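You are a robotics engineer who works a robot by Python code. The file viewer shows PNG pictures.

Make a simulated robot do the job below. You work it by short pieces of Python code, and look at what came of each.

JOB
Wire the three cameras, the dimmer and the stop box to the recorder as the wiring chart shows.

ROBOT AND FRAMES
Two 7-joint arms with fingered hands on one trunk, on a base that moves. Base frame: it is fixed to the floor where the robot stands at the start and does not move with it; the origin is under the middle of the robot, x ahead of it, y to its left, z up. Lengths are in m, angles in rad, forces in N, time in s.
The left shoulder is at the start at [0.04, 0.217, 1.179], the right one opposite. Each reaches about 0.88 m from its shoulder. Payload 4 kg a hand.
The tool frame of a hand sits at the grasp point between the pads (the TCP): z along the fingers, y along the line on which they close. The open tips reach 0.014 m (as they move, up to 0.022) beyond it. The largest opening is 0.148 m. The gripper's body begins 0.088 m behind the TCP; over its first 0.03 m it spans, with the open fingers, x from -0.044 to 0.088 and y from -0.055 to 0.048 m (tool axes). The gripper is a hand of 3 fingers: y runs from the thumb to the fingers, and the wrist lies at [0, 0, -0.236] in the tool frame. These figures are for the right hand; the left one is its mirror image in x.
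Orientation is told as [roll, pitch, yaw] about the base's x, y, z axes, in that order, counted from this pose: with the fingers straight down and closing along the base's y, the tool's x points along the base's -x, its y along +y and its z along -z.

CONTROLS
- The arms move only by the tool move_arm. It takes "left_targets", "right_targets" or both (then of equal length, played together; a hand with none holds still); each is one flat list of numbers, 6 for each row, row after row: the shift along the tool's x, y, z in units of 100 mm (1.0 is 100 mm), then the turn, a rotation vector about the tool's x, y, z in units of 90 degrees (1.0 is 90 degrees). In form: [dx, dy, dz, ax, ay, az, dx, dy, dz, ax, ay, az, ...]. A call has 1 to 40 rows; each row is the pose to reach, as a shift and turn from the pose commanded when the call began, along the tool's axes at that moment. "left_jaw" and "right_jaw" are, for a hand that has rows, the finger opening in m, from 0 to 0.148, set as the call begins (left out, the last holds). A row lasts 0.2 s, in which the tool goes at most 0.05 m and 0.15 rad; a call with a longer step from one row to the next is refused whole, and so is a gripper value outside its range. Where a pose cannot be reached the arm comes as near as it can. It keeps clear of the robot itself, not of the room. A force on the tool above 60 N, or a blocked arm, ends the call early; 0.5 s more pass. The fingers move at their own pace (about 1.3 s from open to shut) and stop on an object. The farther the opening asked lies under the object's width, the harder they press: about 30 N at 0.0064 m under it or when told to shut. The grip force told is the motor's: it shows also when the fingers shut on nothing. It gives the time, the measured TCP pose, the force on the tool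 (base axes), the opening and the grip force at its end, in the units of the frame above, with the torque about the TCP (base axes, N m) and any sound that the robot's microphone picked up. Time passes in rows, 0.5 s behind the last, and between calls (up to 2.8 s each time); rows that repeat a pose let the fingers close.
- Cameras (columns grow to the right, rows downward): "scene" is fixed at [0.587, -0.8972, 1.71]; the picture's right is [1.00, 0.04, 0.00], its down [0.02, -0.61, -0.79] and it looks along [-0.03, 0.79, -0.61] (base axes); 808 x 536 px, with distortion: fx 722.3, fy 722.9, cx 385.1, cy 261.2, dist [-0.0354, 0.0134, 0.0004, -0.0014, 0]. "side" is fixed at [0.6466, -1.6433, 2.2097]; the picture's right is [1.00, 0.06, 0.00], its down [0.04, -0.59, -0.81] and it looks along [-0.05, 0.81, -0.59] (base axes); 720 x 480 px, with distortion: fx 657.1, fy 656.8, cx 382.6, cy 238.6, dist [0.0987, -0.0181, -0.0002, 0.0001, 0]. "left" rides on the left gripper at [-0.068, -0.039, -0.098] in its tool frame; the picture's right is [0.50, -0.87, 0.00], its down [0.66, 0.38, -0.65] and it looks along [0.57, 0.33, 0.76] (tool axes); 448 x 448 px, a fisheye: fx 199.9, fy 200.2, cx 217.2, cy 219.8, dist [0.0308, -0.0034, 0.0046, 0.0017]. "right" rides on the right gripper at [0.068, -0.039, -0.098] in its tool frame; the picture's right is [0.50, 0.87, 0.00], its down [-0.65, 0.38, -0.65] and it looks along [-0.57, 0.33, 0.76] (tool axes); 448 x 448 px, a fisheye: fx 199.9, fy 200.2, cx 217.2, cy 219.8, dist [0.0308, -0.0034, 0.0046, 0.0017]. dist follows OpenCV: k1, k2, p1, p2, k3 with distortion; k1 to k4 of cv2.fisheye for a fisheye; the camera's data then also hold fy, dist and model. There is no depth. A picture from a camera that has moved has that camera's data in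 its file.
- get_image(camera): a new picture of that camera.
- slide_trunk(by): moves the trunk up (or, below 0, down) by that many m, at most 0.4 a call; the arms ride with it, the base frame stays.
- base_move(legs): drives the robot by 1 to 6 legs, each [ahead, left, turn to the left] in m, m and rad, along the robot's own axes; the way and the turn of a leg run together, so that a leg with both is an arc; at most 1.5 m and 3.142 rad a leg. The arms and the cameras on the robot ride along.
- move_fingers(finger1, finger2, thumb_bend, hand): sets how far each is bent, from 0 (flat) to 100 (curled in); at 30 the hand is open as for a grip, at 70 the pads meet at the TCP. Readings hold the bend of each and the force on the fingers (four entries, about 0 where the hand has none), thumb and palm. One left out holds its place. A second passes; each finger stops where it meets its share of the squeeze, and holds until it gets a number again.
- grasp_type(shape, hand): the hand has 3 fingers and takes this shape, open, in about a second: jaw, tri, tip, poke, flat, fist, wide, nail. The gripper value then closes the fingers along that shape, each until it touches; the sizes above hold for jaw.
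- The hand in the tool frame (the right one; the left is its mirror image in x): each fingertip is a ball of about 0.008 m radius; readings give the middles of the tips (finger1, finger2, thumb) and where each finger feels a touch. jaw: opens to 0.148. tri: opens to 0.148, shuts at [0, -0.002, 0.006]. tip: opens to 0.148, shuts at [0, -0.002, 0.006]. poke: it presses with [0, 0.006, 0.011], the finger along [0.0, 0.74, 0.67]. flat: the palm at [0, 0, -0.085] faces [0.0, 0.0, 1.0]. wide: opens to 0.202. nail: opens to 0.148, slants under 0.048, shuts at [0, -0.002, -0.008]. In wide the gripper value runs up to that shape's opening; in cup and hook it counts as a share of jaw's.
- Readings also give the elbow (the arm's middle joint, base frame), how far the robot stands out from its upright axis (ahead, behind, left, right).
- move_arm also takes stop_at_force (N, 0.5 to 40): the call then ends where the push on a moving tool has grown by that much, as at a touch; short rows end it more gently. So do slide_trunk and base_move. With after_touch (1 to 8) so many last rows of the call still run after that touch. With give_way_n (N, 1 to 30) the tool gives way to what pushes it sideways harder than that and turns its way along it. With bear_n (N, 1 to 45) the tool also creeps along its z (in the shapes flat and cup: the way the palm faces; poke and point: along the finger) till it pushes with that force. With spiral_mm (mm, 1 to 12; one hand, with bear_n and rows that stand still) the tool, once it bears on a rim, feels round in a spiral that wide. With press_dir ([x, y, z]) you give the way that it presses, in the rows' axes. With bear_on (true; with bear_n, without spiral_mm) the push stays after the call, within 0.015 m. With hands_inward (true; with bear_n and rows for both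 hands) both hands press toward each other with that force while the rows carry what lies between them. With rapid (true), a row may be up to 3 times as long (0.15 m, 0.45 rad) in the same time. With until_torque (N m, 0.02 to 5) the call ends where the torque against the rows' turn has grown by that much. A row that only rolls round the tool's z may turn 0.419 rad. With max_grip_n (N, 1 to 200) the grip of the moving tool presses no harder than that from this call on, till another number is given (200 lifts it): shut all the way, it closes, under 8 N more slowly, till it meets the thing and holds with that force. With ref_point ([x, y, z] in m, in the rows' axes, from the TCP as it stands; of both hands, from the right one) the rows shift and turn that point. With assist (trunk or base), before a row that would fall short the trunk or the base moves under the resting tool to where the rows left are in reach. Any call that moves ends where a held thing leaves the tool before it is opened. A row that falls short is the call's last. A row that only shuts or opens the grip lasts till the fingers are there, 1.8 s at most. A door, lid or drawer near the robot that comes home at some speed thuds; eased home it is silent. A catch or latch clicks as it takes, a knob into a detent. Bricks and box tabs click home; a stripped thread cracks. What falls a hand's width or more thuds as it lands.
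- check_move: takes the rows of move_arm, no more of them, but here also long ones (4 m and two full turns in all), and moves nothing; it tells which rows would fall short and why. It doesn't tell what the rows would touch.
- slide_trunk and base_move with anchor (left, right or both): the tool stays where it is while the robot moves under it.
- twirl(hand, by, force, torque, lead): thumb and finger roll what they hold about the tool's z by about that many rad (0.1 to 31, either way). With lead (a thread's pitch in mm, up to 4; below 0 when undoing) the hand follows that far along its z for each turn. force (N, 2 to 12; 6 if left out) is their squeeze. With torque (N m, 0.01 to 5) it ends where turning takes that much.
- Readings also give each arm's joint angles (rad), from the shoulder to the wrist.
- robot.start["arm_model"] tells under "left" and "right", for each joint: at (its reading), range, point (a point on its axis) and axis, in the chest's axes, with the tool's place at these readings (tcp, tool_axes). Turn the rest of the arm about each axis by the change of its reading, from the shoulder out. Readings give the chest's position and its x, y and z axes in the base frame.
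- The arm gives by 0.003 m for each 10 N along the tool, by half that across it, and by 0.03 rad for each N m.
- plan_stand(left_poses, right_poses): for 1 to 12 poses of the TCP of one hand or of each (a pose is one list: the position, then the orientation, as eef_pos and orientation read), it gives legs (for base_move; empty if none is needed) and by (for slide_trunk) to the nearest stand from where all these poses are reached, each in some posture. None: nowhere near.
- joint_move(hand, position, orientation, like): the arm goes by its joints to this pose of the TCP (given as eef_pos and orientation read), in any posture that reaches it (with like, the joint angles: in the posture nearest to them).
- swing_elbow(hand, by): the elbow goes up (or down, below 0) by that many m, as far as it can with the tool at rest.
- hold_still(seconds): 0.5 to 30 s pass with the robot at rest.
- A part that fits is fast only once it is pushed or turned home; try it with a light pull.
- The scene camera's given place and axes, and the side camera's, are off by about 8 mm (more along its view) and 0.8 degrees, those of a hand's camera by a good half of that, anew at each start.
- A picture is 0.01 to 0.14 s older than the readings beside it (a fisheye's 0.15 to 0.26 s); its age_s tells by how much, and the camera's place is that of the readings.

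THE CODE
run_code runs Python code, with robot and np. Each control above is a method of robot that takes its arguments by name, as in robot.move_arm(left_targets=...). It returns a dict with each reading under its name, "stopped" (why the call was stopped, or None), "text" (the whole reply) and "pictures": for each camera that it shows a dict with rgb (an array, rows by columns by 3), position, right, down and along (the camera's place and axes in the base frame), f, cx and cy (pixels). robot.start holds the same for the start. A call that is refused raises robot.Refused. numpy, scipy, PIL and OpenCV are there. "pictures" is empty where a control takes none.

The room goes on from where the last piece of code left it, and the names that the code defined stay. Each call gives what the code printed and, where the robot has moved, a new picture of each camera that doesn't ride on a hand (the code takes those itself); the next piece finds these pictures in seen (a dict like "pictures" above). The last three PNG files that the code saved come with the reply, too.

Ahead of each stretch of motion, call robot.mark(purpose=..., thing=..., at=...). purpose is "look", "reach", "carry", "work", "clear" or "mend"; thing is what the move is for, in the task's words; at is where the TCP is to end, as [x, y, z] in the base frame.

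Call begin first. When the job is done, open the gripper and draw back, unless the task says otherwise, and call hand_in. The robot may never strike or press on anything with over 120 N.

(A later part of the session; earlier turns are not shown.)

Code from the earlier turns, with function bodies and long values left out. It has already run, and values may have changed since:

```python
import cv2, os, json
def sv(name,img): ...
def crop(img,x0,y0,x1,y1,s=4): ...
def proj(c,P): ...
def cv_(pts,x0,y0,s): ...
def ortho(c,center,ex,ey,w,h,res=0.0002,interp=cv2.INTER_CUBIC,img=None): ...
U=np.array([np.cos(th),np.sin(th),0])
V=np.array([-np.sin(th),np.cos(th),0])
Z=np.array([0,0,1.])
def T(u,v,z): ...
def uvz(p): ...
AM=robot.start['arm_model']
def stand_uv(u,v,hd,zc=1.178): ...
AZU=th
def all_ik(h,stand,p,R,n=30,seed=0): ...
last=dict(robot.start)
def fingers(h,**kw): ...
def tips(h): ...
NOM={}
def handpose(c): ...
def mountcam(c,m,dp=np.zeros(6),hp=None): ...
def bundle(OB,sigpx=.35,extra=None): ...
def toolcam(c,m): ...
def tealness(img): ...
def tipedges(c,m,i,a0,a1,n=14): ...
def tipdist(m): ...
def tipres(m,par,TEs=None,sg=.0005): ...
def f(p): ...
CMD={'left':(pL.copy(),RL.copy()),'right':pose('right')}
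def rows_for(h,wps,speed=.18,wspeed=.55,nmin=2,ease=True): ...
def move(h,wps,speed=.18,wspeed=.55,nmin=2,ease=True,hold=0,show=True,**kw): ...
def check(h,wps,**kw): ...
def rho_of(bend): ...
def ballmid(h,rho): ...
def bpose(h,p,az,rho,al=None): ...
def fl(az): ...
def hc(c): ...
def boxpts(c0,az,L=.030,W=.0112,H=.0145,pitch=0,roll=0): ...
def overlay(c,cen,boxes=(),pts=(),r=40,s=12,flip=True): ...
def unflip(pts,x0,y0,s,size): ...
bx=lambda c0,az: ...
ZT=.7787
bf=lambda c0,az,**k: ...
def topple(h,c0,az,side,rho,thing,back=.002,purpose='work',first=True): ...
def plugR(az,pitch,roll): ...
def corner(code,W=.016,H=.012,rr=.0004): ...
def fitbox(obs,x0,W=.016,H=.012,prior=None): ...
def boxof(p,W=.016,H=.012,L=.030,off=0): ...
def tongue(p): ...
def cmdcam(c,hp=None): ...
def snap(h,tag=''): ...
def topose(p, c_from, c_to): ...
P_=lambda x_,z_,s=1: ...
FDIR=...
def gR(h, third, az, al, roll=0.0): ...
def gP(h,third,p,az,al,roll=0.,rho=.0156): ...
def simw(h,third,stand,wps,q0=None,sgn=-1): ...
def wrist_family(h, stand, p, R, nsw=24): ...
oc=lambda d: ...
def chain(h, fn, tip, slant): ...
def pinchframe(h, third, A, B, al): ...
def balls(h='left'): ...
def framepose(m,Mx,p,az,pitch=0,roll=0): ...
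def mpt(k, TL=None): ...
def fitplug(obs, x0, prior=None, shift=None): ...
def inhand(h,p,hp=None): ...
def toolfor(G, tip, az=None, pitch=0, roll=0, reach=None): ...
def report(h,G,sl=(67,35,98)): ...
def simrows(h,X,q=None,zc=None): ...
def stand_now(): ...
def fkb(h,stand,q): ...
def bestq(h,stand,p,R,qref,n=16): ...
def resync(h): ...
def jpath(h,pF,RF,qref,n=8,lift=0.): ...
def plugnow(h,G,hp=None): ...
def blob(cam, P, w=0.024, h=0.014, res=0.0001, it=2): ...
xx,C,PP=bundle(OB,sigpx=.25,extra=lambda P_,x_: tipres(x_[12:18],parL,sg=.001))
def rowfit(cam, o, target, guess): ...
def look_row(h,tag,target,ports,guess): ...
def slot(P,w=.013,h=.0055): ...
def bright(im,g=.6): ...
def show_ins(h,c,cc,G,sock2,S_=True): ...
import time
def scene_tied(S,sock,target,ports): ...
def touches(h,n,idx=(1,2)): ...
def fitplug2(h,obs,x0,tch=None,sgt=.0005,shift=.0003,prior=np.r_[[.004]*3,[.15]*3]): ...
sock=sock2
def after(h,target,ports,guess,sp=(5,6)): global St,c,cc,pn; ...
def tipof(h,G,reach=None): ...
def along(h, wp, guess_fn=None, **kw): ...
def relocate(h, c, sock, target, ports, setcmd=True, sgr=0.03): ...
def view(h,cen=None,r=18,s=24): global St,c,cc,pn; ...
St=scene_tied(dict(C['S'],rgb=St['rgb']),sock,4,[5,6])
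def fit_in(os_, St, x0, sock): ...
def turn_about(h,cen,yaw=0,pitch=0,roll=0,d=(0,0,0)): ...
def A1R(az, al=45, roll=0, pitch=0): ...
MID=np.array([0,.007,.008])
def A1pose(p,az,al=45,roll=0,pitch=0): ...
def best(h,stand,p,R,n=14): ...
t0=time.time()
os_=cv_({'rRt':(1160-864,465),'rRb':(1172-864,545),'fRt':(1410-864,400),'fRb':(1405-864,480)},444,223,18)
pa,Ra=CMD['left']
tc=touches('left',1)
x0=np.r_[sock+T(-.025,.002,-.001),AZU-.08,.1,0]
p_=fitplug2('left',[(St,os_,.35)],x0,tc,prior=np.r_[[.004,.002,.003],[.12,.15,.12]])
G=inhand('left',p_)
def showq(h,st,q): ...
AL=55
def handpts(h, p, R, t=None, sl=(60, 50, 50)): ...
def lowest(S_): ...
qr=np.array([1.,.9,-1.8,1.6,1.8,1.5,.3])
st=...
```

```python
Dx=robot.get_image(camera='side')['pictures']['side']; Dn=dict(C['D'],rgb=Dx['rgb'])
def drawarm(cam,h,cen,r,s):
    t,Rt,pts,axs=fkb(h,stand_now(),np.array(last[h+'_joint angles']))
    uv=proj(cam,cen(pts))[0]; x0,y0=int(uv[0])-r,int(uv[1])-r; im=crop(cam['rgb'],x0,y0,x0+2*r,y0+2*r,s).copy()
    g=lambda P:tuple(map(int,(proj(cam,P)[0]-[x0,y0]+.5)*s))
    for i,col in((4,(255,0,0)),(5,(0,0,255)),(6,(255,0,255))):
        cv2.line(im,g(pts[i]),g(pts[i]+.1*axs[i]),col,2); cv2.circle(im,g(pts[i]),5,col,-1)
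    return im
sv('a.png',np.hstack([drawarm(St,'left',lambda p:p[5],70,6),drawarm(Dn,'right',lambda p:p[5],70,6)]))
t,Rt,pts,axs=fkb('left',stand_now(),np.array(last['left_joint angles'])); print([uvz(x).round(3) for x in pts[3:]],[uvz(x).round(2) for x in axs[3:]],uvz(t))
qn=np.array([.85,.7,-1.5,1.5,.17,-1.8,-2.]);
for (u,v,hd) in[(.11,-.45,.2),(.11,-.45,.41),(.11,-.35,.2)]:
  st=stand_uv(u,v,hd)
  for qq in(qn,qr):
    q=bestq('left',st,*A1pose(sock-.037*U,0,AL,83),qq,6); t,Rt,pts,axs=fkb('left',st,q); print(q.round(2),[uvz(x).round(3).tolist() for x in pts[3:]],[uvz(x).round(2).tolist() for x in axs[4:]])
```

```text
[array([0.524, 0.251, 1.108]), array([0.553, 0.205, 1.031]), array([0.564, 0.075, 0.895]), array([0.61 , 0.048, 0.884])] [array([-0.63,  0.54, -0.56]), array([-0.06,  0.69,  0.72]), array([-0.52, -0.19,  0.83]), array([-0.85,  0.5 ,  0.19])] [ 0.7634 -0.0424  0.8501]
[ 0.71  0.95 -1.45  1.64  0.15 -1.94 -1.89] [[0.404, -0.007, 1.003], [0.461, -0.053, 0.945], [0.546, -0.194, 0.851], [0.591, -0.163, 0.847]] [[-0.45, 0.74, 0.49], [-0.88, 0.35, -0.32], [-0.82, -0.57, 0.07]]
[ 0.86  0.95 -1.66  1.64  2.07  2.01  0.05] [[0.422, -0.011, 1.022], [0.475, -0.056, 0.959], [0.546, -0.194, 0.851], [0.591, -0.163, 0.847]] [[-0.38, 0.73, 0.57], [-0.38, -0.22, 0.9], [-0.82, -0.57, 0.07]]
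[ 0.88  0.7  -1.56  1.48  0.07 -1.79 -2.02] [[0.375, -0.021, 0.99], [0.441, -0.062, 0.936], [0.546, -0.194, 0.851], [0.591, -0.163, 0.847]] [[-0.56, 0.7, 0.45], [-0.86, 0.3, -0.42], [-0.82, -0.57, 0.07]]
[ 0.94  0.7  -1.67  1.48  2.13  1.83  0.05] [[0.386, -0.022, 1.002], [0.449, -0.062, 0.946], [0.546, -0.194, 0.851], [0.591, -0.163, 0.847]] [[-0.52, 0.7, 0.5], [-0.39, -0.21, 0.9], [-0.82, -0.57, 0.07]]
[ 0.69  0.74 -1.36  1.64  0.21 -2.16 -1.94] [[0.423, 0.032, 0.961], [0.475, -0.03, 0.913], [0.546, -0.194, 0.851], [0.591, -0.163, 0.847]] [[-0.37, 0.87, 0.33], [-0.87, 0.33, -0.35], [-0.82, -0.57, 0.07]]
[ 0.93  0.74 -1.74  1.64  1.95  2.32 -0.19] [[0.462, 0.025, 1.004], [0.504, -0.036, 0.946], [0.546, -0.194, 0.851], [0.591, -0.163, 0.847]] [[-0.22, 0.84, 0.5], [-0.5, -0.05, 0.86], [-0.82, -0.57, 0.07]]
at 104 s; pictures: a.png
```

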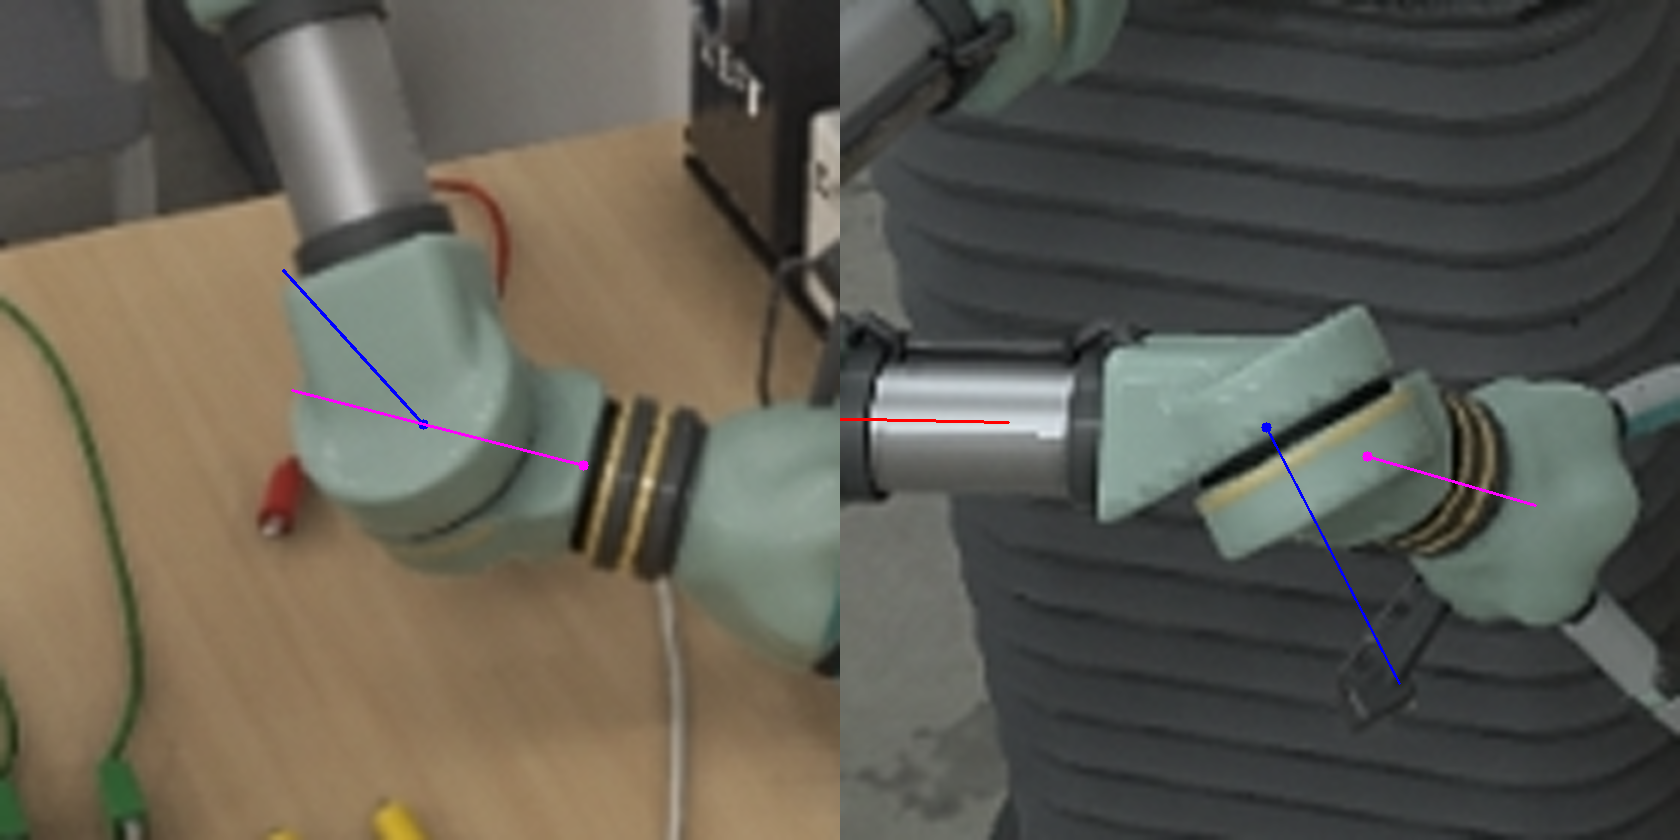

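```python
def topview(S,u0=.36,u1=.82,v0=-.45,v1=.35,res=.0005,z=.003):
    im=ortho(S,T((u0+u1)/2,(v0+v1)/2,ZT+z),-V,-U,v1-v0,u1-u0,res).copy()
    for u in np.arange(np.ceil(u0*20)/20,u1,.05):
        y=int((u1-u)/res); cv2.line(im,(0,y),(12,y),(255,0,255),1); cv2.putText(im,'%.2f'%u,(14,y+4),0,.45,(255,0,255),1)
        for v in np.arange(np.ceil(v0*20)/20,v1,.05): cv2.circle(im,(int((v1-v)/res),y),1,(255,0,255),-1)
    for v in np.arange(np.ceil(v0*20)/20,v1,.05):
        x=int((v1-v)/res); cv2.line(im,(x,0),(x,12),(255,0,255),1); cv2.putText(im,'%.2f'%v,(x-18,26),0,.45,(255,0,255),1)
    return im
sv('a.png',topview(St))
```

```text
at 104 s; pictures: a.png
```

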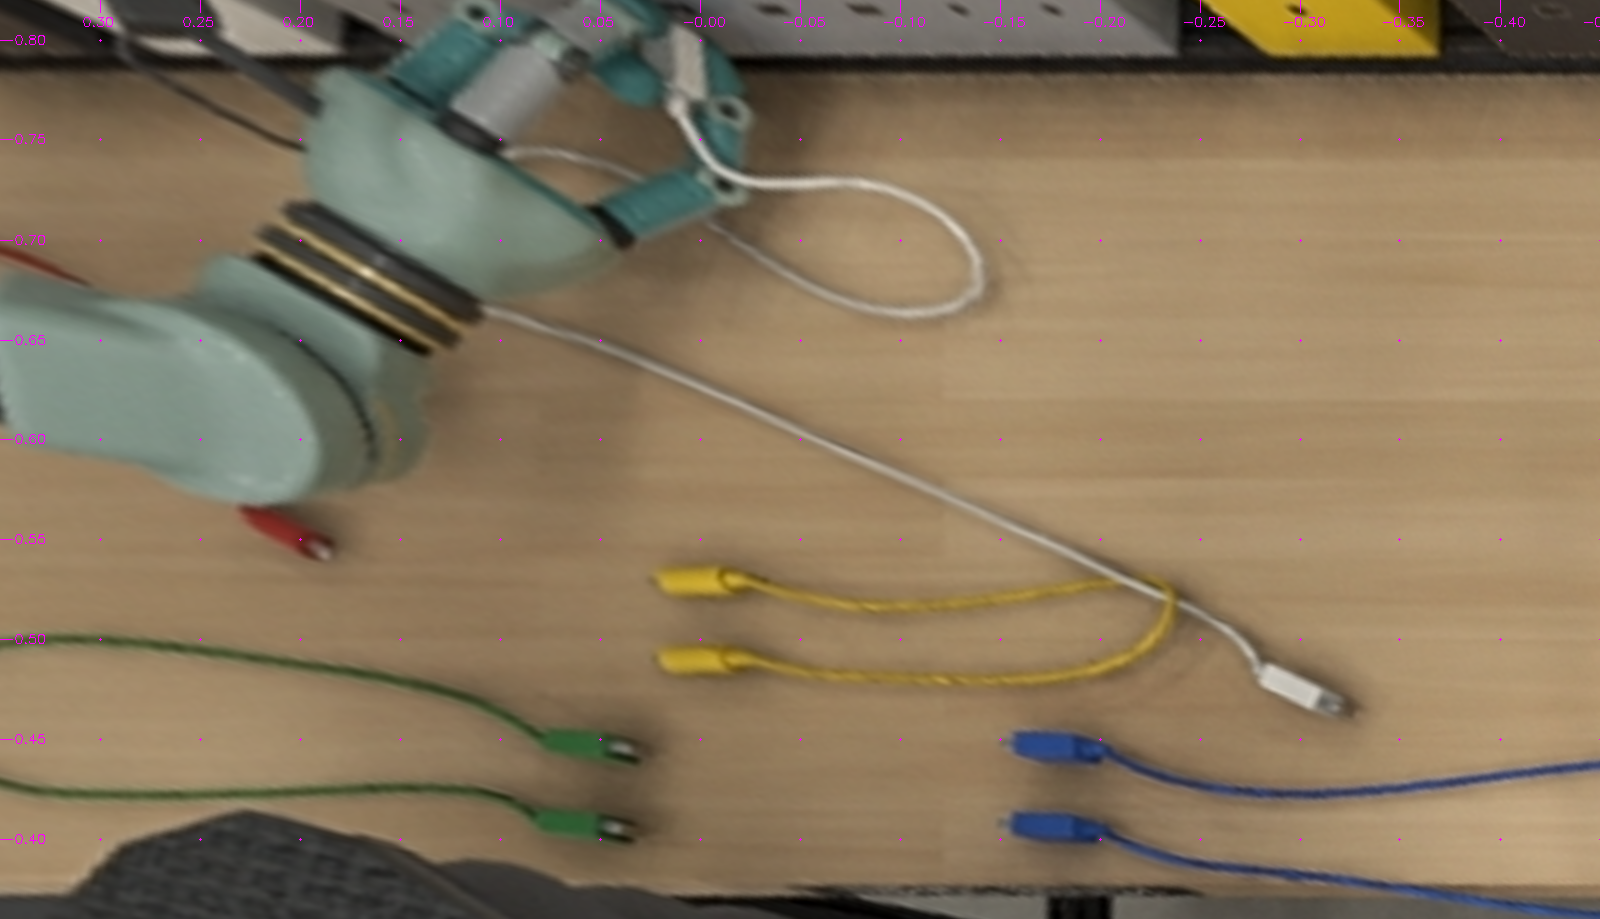

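```python
def plugpose(G,cen,az,pitch,roll):
    Rp=plugR(AZU+np.radians(az),np.radians(pitch),np.radians(roll)); R=Rp@G[1].T; return np.array(cen)-R@G[0],R
pn=plugnow('left',G)
wps=[plugpose(G,T(.725,-.06,.838),-5,3,3),plugpose(G,T(.70,-.15,.835),-15,-5,30),plugpose(G,T(.69,-.25,.812),-24,-14,65),plugpose(G,T(.69,-.27,ZT+.0155),-25,-15,70)]
for w in wps: print(lowest(handpts('left',*w,sl=(65,55,100))))
X=rows_for('left',wps,speed=.1,wspeed=.45); print(len(X)); q=simrows('left',X); print(check('left',wps,speed=.1,wspeed=.45))
for (u,v,hd) in[(.11,-.45,.2),(.11,-.5,.3)]:
    st=stand_uv(u,v,hd); print(bestq('left',st,*A1pose(T(.67,-.26,ZT+.01),-25,AL,-7),np.array([.8,1.2,-1.5,1.8,.2,-.8,-1.2]),6).round(2))
```

```text
[ 63.  77.  97. 105.  39.  27.  19.  44.  64.  67.  77.  87.  52.  88. 150.]
[ 59.  69.  89. 111.  39.  31.  32.  67.  63.  72.  94. 119.  80. 149. 166.]
[ 30.  32.  45.  77.  22.  22.  34.  70.  38.  49.  80. 114.  71. 161. 125.]
[ 11.  11.  24.  56.   5.   7.  19.  54.  19.  31.  62.  95.  53. 144. 100.]
17
2 [ 1.05  1.3  -2.01  2.05  2.03  1.19  1.12] e 0.0000 elbow [0.52 0.25 1.11] wrist [0.54 0.05 0.92] ax6z 0.93
5 [ 1.19  1.21 -2.02  2.15  2.41  1.19  0.64] e 0.0000 elbow [0.55 0.22 1.11] wrist [ 0.54 -0.    0.95] ax6z 1.00
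8 [ 1.36  1.02 -2.09  2.16  2.73  1.33  0.19] e 0.0001 elbow [0.59 0.16 1.13] wrist [ 0.54 -0.08  0.98] ax6z 0.99
11 [ 0.84  0.85 -1.28  2.09  2.84  1.65 -0.75] e 0.0058 elbow [0.56 0.12 1.02] wrist [ 0.54 -0.16  1.  ] ax6z 0.85
14 [ 0.89  0.69 -1.33  1.95  2.81  1.8  -1.03] e 0.0001 elbow [0.57 0.06 1.  ] wrist [ 0.54 -0.21  0.98] ax6z 0.85
16 [ 0.87  0.61 -1.33  1.86  2.77  1.82 -1.12] e 0.0001 elbow [0.56 0.04 0.99] wrist [ 0.54 -0.24  0.97] ax6z 0.85
every row is in reach
left fingertips at the last pose, as now bent (base frame): [[0.725, 0.016, 0.806], [0.745, 0.039, 0.795], [0.751, 0.02, 0.804]]
[ 0.82  1.19 -1.53  2.    0.03 -0.64 -1.36]
[ 0.91  1.17 -1.58  1.89  0.06 -0.44 -1.51]
at 104 s; pictures: scene, side
```

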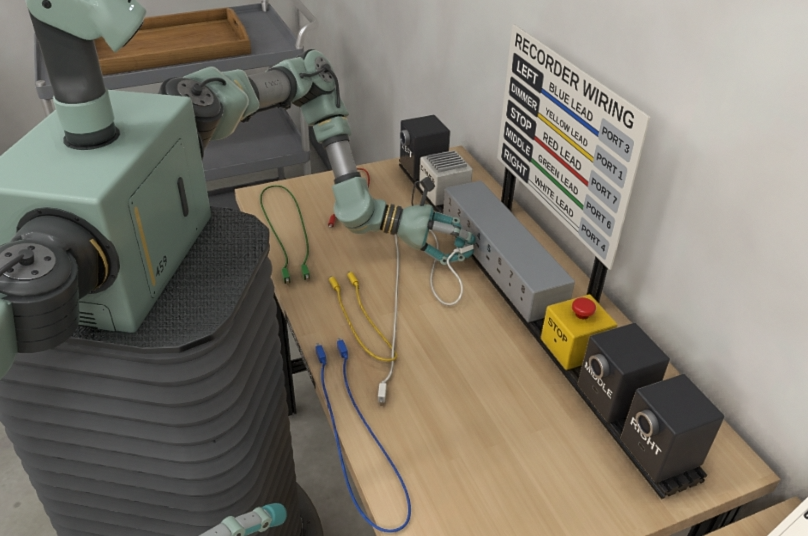

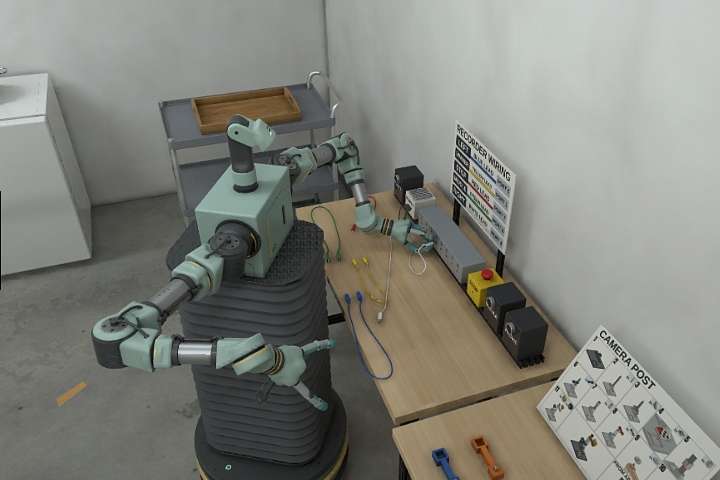

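```python
wps=[plugpose(G,T(.725,-.06,.838),-8,3,3),plugpose(G,T(.70,-.15,.835),-20,-3,33),plugpose(G,T(.69,-.25,.812),-29,-10,70),plugpose(G,T(.69,-.27,ZT+.0155),-30,-11,75)]
print(lowest(handpts('left',*wps[-1],sl=(65,55,100))))
robot.mark(purpose='mend',thing='white lead plug, set down to grip it anew',at=[float(a) for a in wps[-1][0]])
r=move('left',wps,speed=.09,wspeed=.42,hold=1); tips('left')
c=snap('left','down'); cc=cmdcam(c); pn=plugnow('left',G)
Sx=robot.get_image(camera='scene')['pictures']['scene']; St=dict(St,rgb=Sx['rgb'])
sv('a.png',np.hstack([overlay(cc,pn[:3],[boxof(pn),tongue(pn)],r=72,s=6,flip=False),overlay(St,pn[:3],[boxof(pn),tongue(pn)],r=48,s=9,flip=False)]))
```

```text
[ 12.   9.  18.  47.   6.   8.  19.  51.  17.  30.  62.  93.  47. 129.  92.]
t 109.2 left uvz [ 0.6963 -0.2827  0.8017] F [ 0.3  0.4 -0.4] w 0.011 gf 5.6 q [ 1.28  0.59 -1.97  1.92  2.86  1.7  -0.7 ]
  rows 20 err mm [-2.5  1.4 -0.1] rot [ 0.006 -0.001 -0.01 ]
bend [89.0, 65.0, 72.0] rho [0.0177 0.0214 0.0004] z [-0.0238 -0.0003 -0.0044] ff [0.6, 5.6, 0.0, 0.0, 5.0, 0.1] w 0.011 gf 5.6 {'left_touch': [[0.0215, -0.0084, -0.0193], [0.015, 0.0112, -0.0008], [0.0038, 0.0037, -0.0036]]}
crop origin 147 166 scale 6 size 864 
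crop origin 440 294 scale 9 size 864
at 109 s; pictures: scene, side, a.png
```

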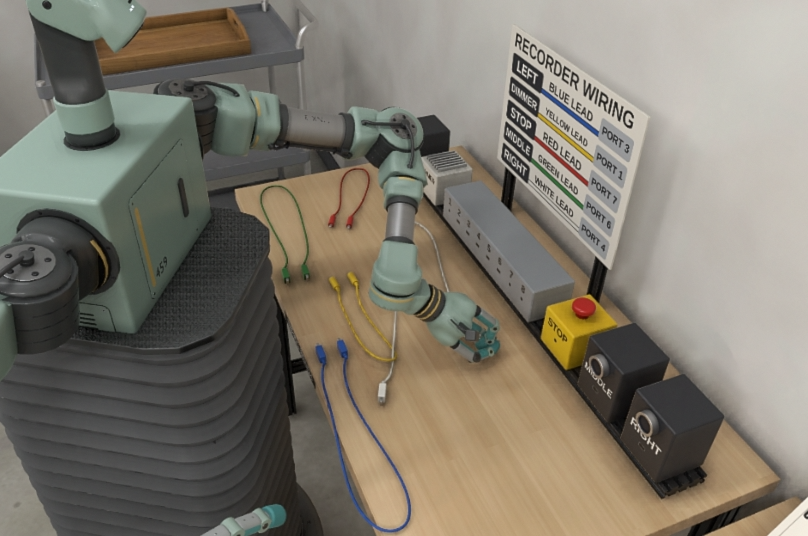

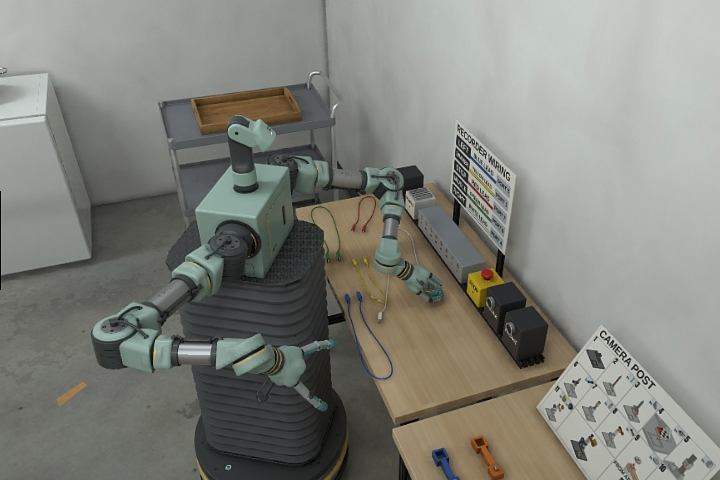

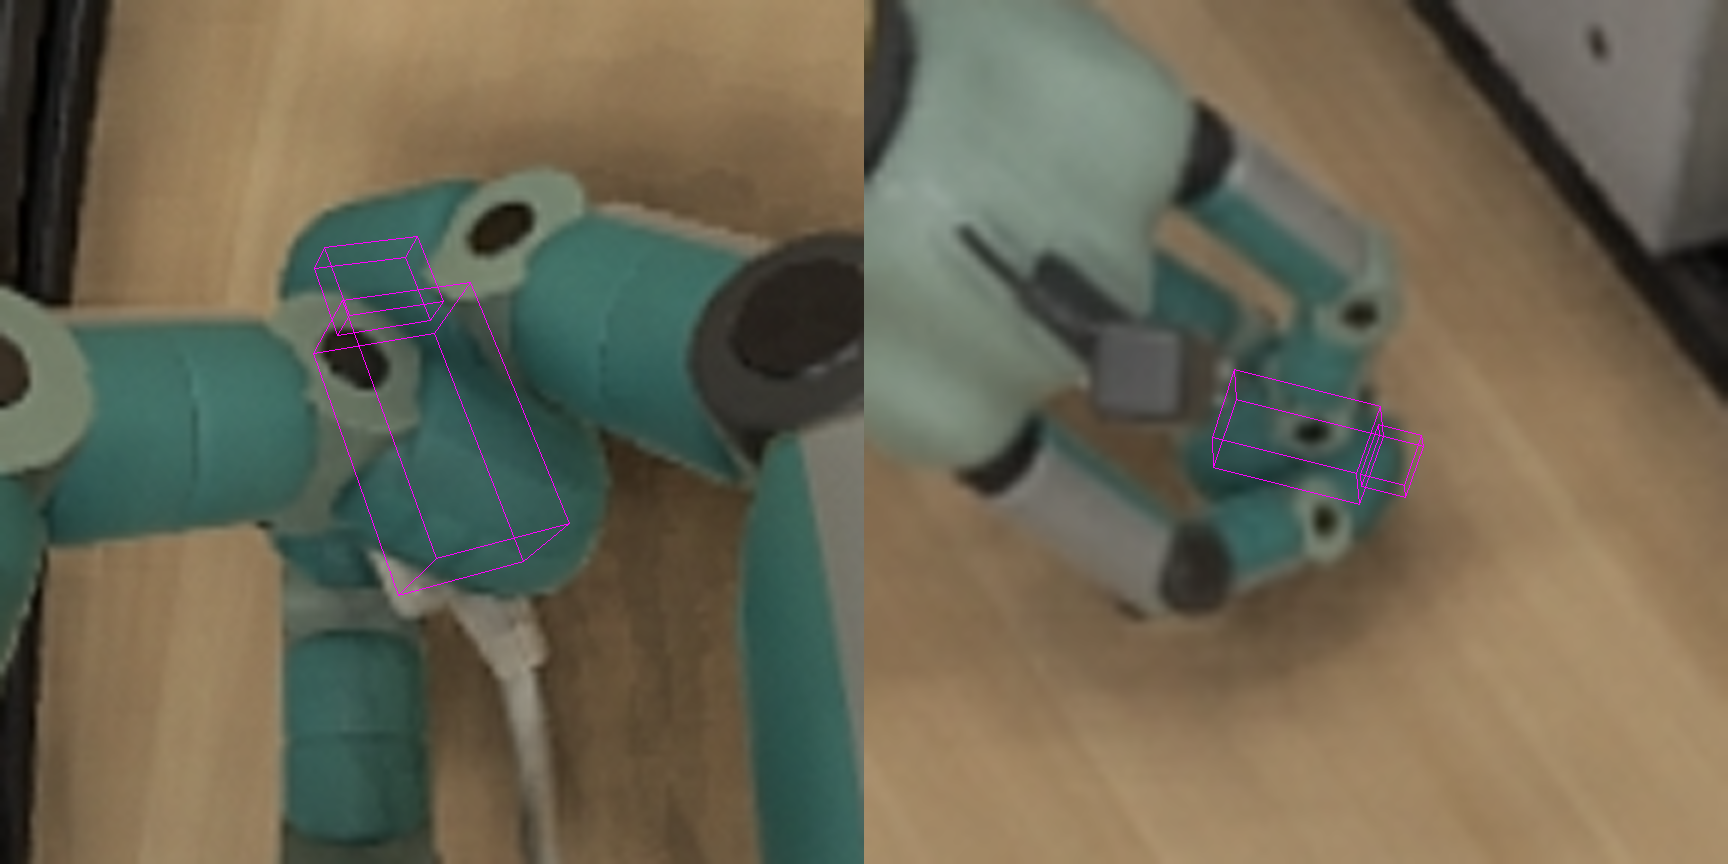

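```python
p0,R0=CMD['left']; pt=p0+T(-.005,0,.10)
robot.mark(purpose='clear',thing='white lead plug',at=[float(a) for a in pt])
r=fingers('left',thumb_bend=56)
r=move('left',[(p0+T(.002,-.002,.03),R0),(pt,R0)],speed=.12,hold=1); tips('left'); print(last['left_fingertips'])
c=snap('left','w2down'); cc=cmdcam(c)
Sx=robot.get_image(camera='scene')['pictures']['scene']; St=dict(St,rgb=Sx['rgb'])
P=T(.69,-.27,ZT+.008)
sv('a.png',np.hstack([overlay(cc,P,[],r=54,s=8,flip=False),overlay(St,P,[],r=48,s=9,flip=False)]))
```

```text
bend [88.0, 69.0, 56.0] rho [0.0159 0.0179 0.0272] z [-0.0225 -0.0036 -0.0018] ff [3.5, 3.3, 0.0, 0.1, 0.1, 0.1] w 0.0161 gf 3.5 {'left_touch': [[0.0095, 0.0018, -0.017], [0.0122, 0.0077, -0.0047], None]}
t 111.7 left uvz [ 0.6921 -0.2815  0.9029] F [-0.  -0.1  0. ] w 0.0186 gf 3.5 q [ 1.27  0.68 -1.64  2.12  2.86  1.98 -1.09]
  rows 6 err mm [-1.7  2.6  1.1] rot [ 0.004 -0.001 -0.01 ]
bend [88.0, 69.0, 56.0] rho [0.0152 0.0161 0.028 ] z [-0.0229 -0.0032  0.0003] ff [3.2, 3.0, 0.1, 0.1, 0.0, 0.0] w 0.0186 gf 3.5 {'left_touch': [[0.0113, 0.0011, -0.0162], [0.0118, 0.0081, -0.0049], None]}
[[0.0136, -0.0067, -0.0229], [0.0125, 0.0102, -0.0032], [-0.0002, -0.028, 0.0003]]
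crop origin 229 158 scale 8 size 864 
crop origin 439 297 scale 9 size 864
at 112 s; pictures: scene, side, a.png
```

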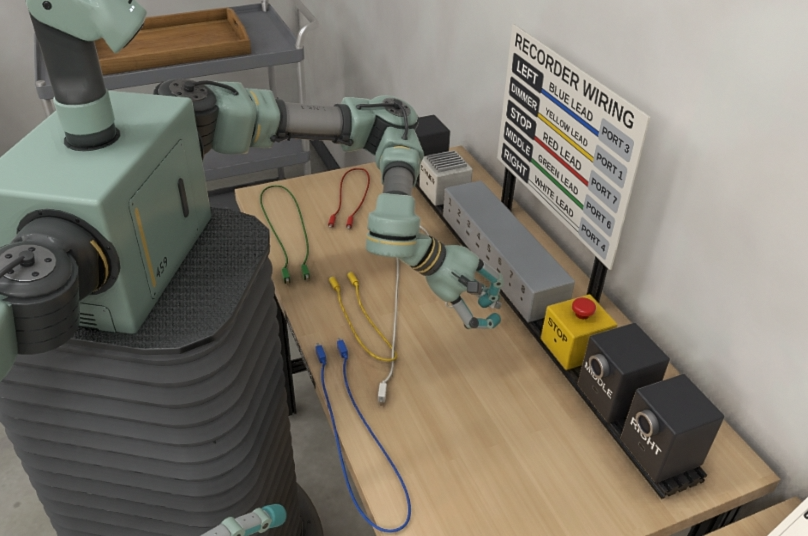

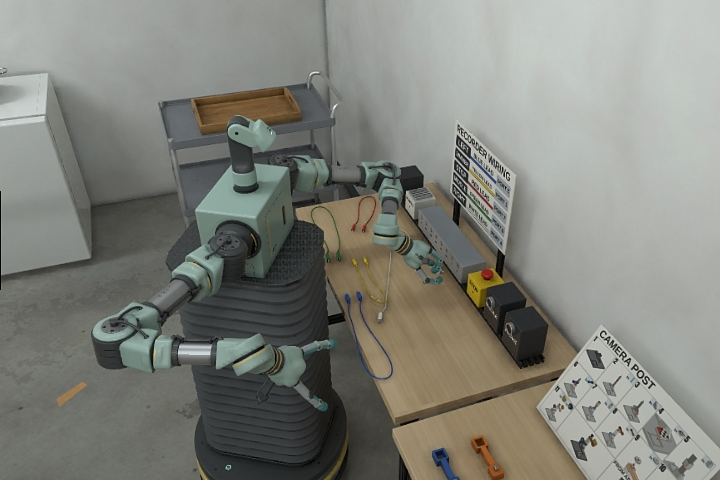

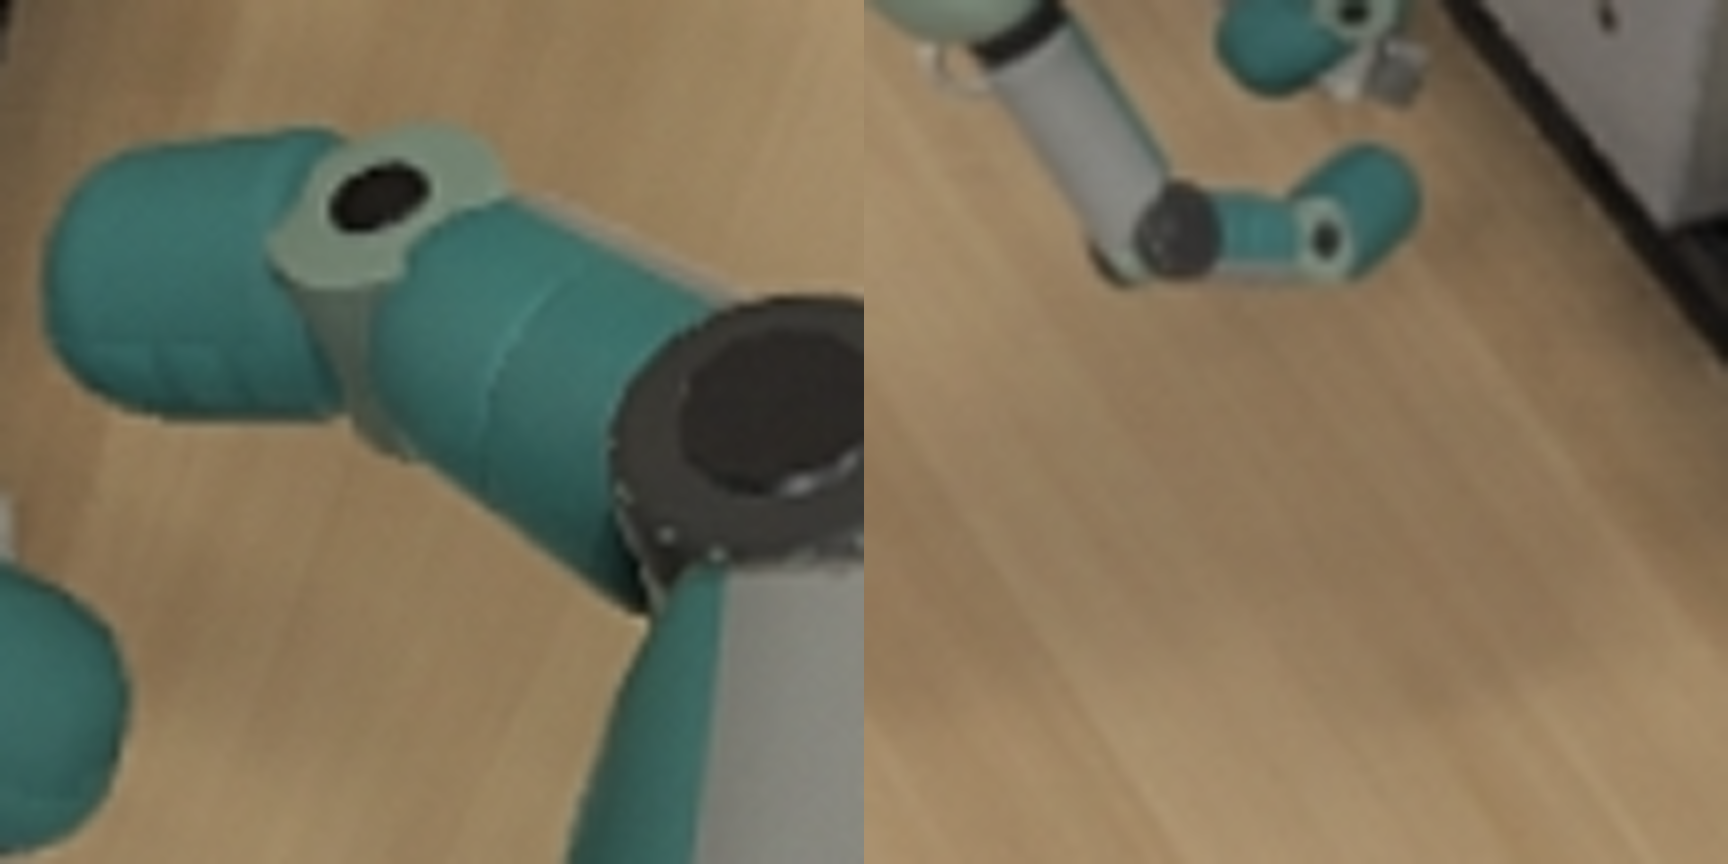

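```python
c=snap('left','x'); sv('b.png',cv2.resize(c['rgb'],None,fx=2,fy=2,interpolation=cv2.INTER_CUBIC))
print(lowest(handpts('left',p0,R0,sl=(65,70,100))))
robot.mark(purpose='mend',thing='white lead plug, set down to grip it anew',at=[float(a) for a in p0])
r=move('left',[(p0+.001*Z,R0)],speed=.11,hold=0); tips('left')
r=fingers('left',finger2=55); print(last['left_fingertips'],uvz(last['left_contact_force']))
c=snap('left','w2down'); cc=cmdcam(c)
Sx=robot.get_image(camera='scene')['pictures']['scene']; St=dict(St,rgb=Sx['rgb'])
sv('a.png',np.hstack([overlay(cc,P,[],r=72,s=6,flip=False),overlay(St,P,[],r=48,s=9,flip=False)]))
```

```text
[ -0.  -2.  14.  47.  11.   8.  19.  51.  16.  29.  62.  93.  47. 129.  92.]
t 116.5 left uvz [ 0.6977 -0.2837  0.8022] F [ 0.3 -0.8  0.1] w 0.0188 gf 3.1 q [ 1.    0.64 -1.58  1.92  2.72  1.77 -1.02]
  rows 5 err mm [-1.1  0.4 -0.6] rot [ 0.004 -0.001 -0.01 ]
bend [88.0, 69.0, 56.0] rho [0.0169 0.0161 0.028 ] z [-0.0236 -0.0032  0.0003] ff [2.9, 3.0, 0.0, 0.0, 0.1, 0.1] w 0.0188 gf 3.1 {'left_touch': [[0.011, 0.0014, -0.0162], [0.0112, 0.0081, -0.0052], None]}
bend [88.0, 56.0, 58.0] rho [0.0163 0.034  0.0249] z [-0.0233  0.0066 -0.0002] ff [0.0, 2.7, 0.0, 0.1, 0.0, 0.0] w 0.0167 gf 1.6 {'left_touch': [None, [0.0314, 0.0139, 0.0154], None]}
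[[0.0141, -0.0082, -0.0233], [0.0291, 0.0176, 0.0066], [-0.0005, -0.0249, -0.0002]] [-0.9731 -0.2302  2.6   ]
crop origin 155 163 scale 6 size 864 
crop origin 439 297 scale 9 size 864
at 118 s; pictures: scene, side, b.png, a.png
```

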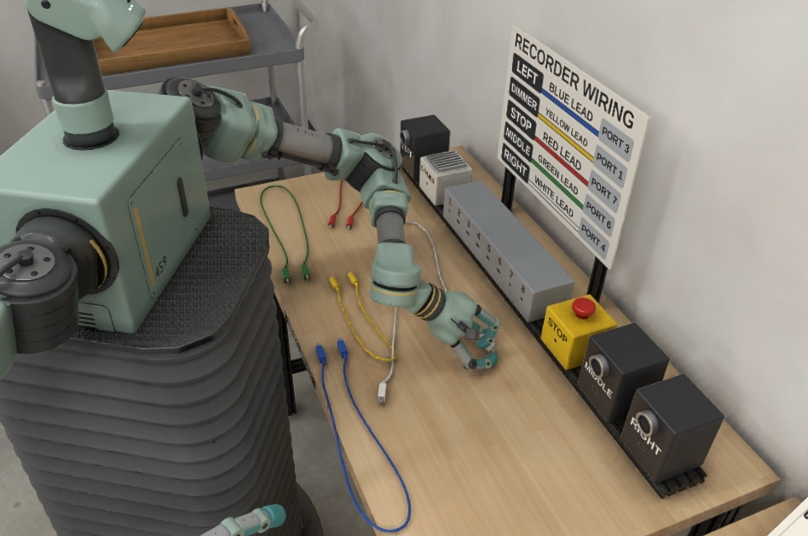

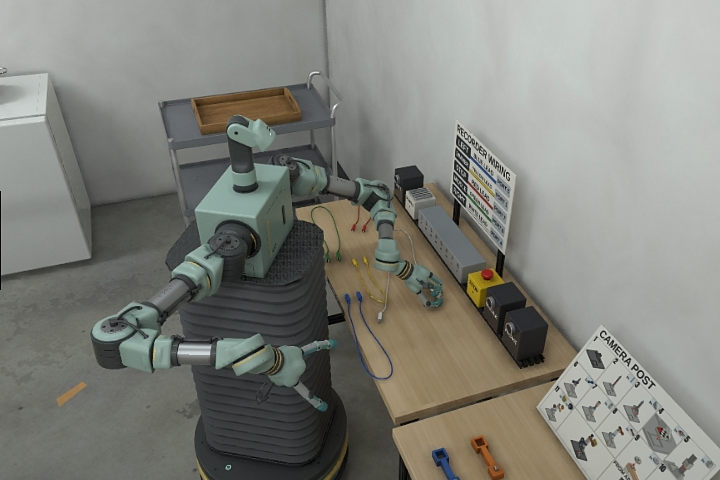

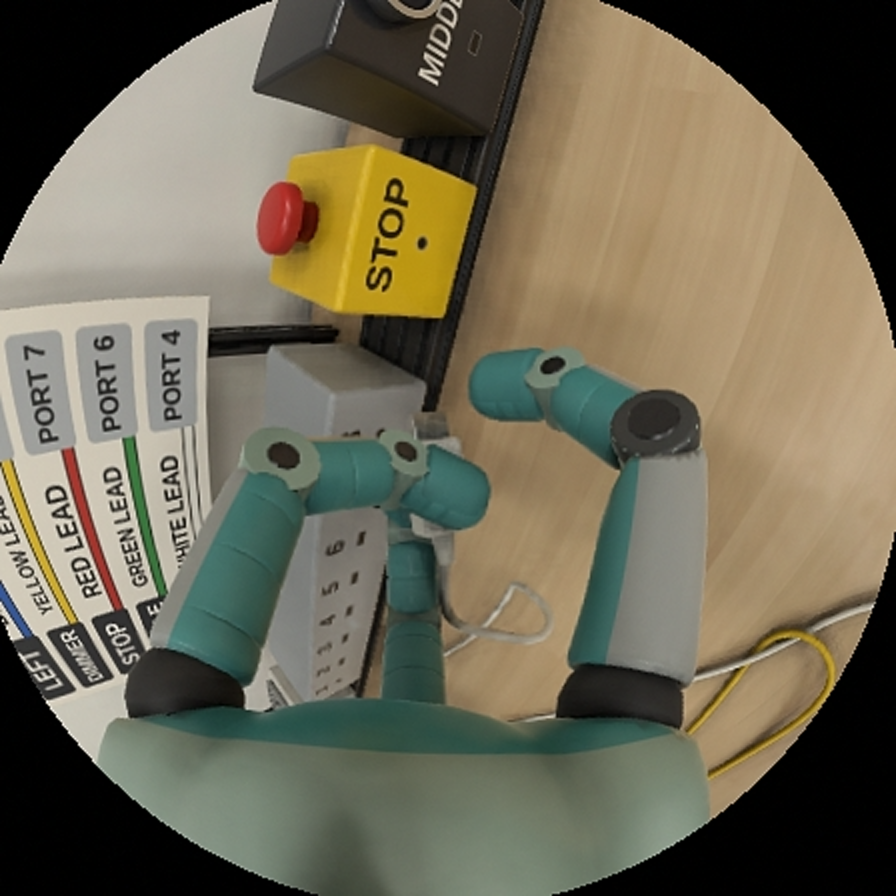

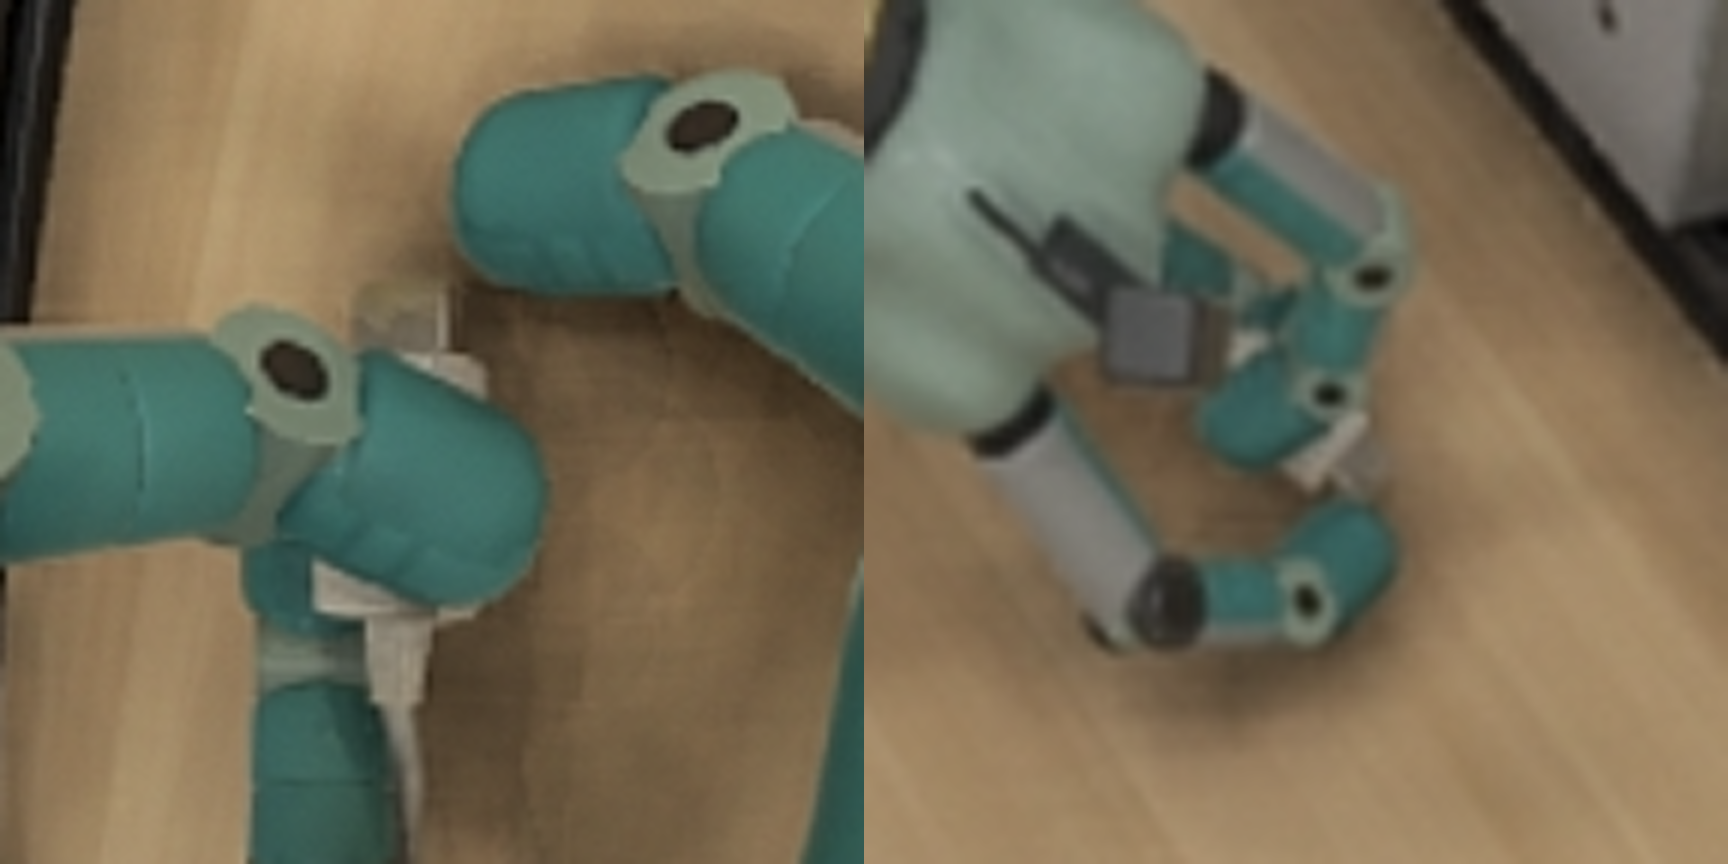

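```python
p0,R0=CMD['left']; ef=R0@FDIR['left']['f2']; print(uvz(ef)); ef[2]=0; ef/=np.linalg.norm(ef)
pt=p0+.01*ef+.11*Z
robot.mark(purpose='clear',thing='white lead plug',at=[float(a) for a in pt])
r=move('left',[(p0+.007*ef+.006*Z,R0),(p0+.01*ef+.04*Z,R0),(pt,R0)],speed=.1,hold=1); tips('left'); print(last['left_fingertips'])
c=snap('left','w2down'); cc=cmdcam(c)
Sx=robot.get_image(camera='scene')['pictures']['scene']; St=dict(St,rgb=Sx['rgb'])
sv('a.png',np.hstack([overlay(cc,P,[],r=72,s=6,flip=False),overlay(St,P,[],r=48,s=9,flip=False)]))
```

```text
[ 0.0014  0.9411 -0.338 ]
t 120.0 left uvz [ 0.6965 -0.274   0.9121] F [ 0.8 -0.8  0. ] w 0.0157 gf 0.1 q [ 1.14  0.7  -1.44  2.14  2.8   2.04 -1.26]
  rows 7 err mm [-2.3  0.1 -0.7] rot [ 0.006  0.    -0.01 ]
bend [88.0, 54.0, 57.0] rho [0.0163 0.0363 0.0248] z [-0.0233  0.0064 -0.0007] ff [0.0, 0.0, 0.0, 0.0, 0.0, 0.1] w 0.0157 gf 0.1 {'left_touch': [None, [0.0314, 0.0139, 0.0154], None]}
[[0.0141, -0.0082, -0.0233], [0.0317, 0.0176, 0.0064], [-0.0004, -0.0248, -0.0007]]
crop origin 222 133 scale 6 size 864 
crop origin 439 297 scale 9 size 864
at 120 s; pictures: scene, side, a.png
```

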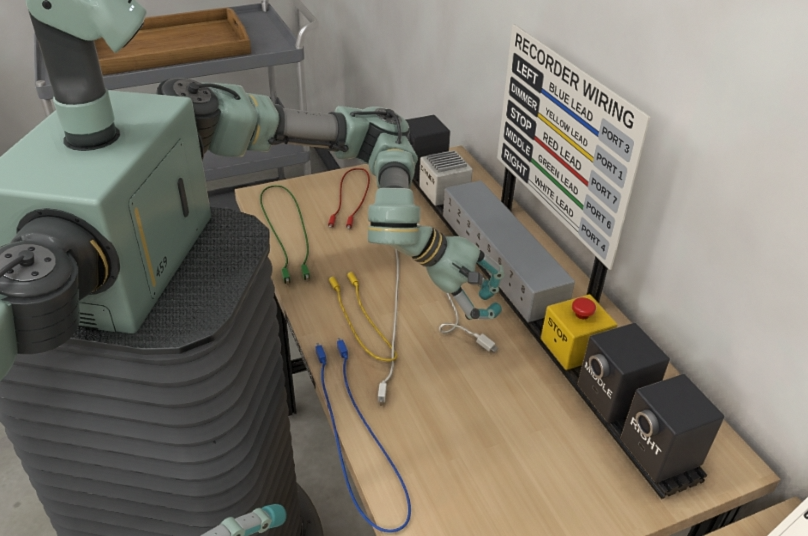

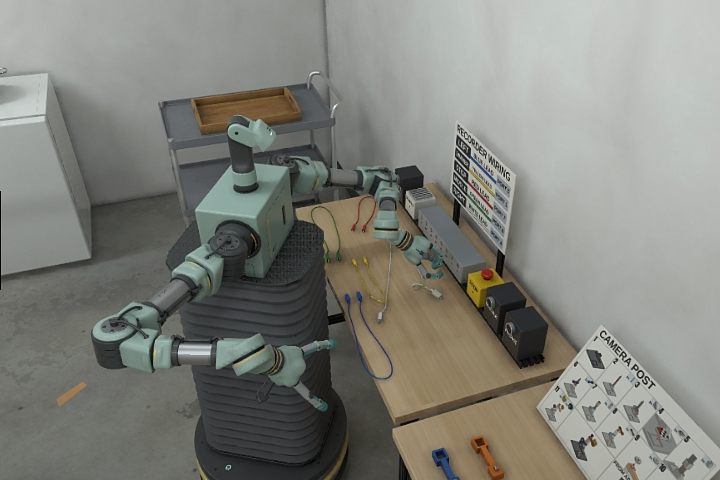

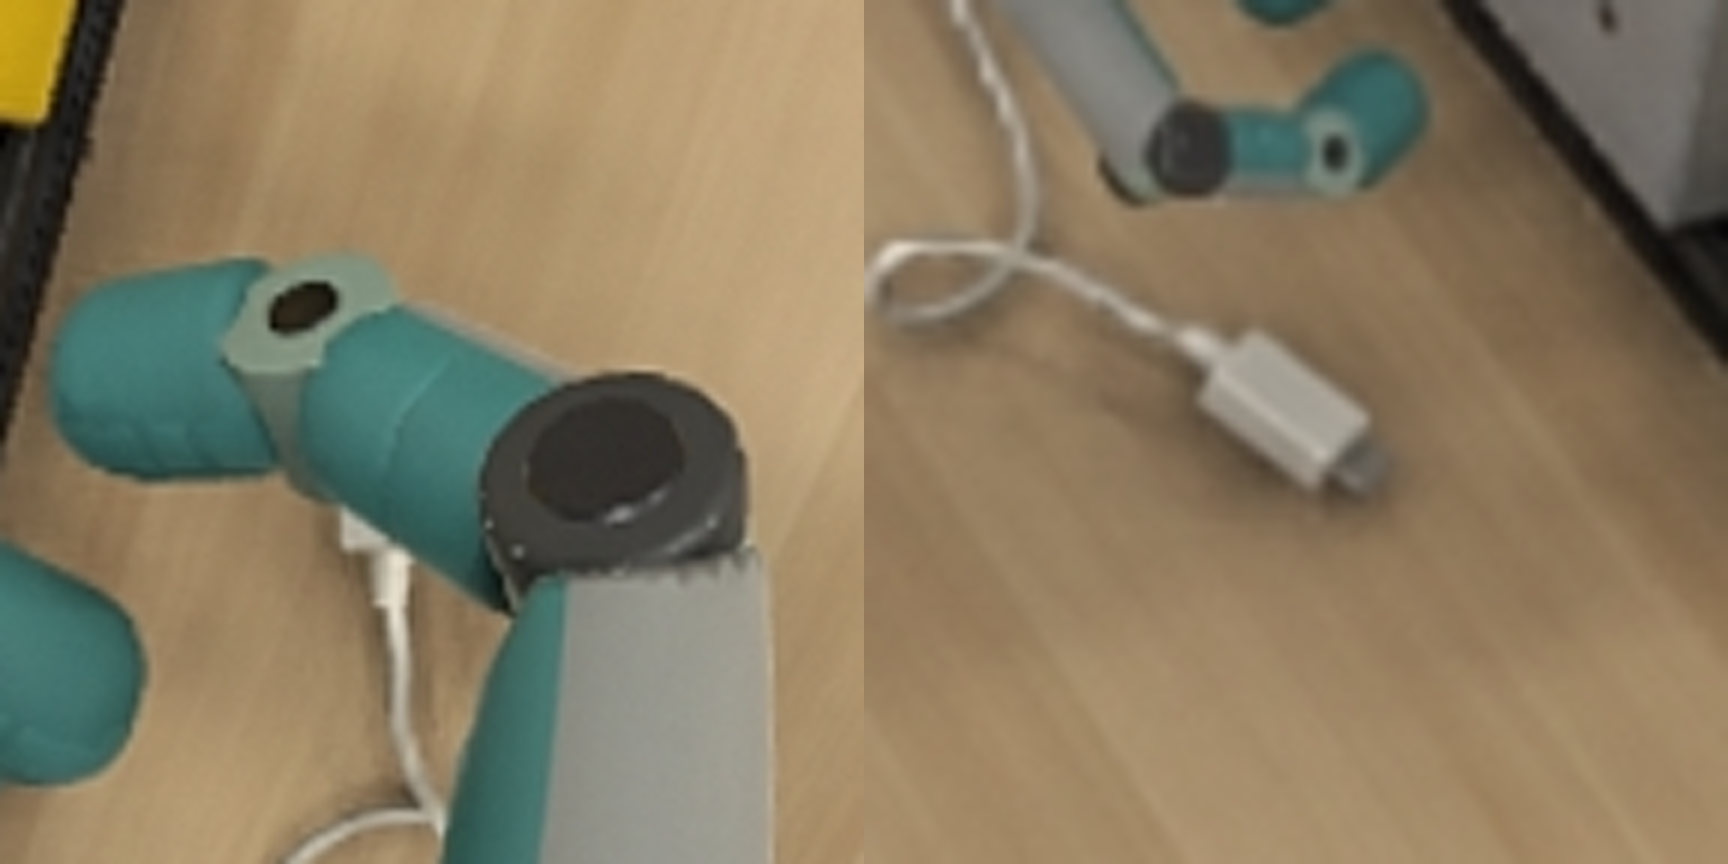

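```python
S0=dict(C['S'],rgb=St['rgb'])
sv('a.png',overlay(S0,T(.69,-.275,ZT+.008),[],r=24,s=30,flip=False))
sv('b.png',topview(S0,.5,.82,-.45,.15,.0004))
```

```text
crop origin 465 322 scale 30 size 1440
at 120 s; pictures: a.png, b.png
```

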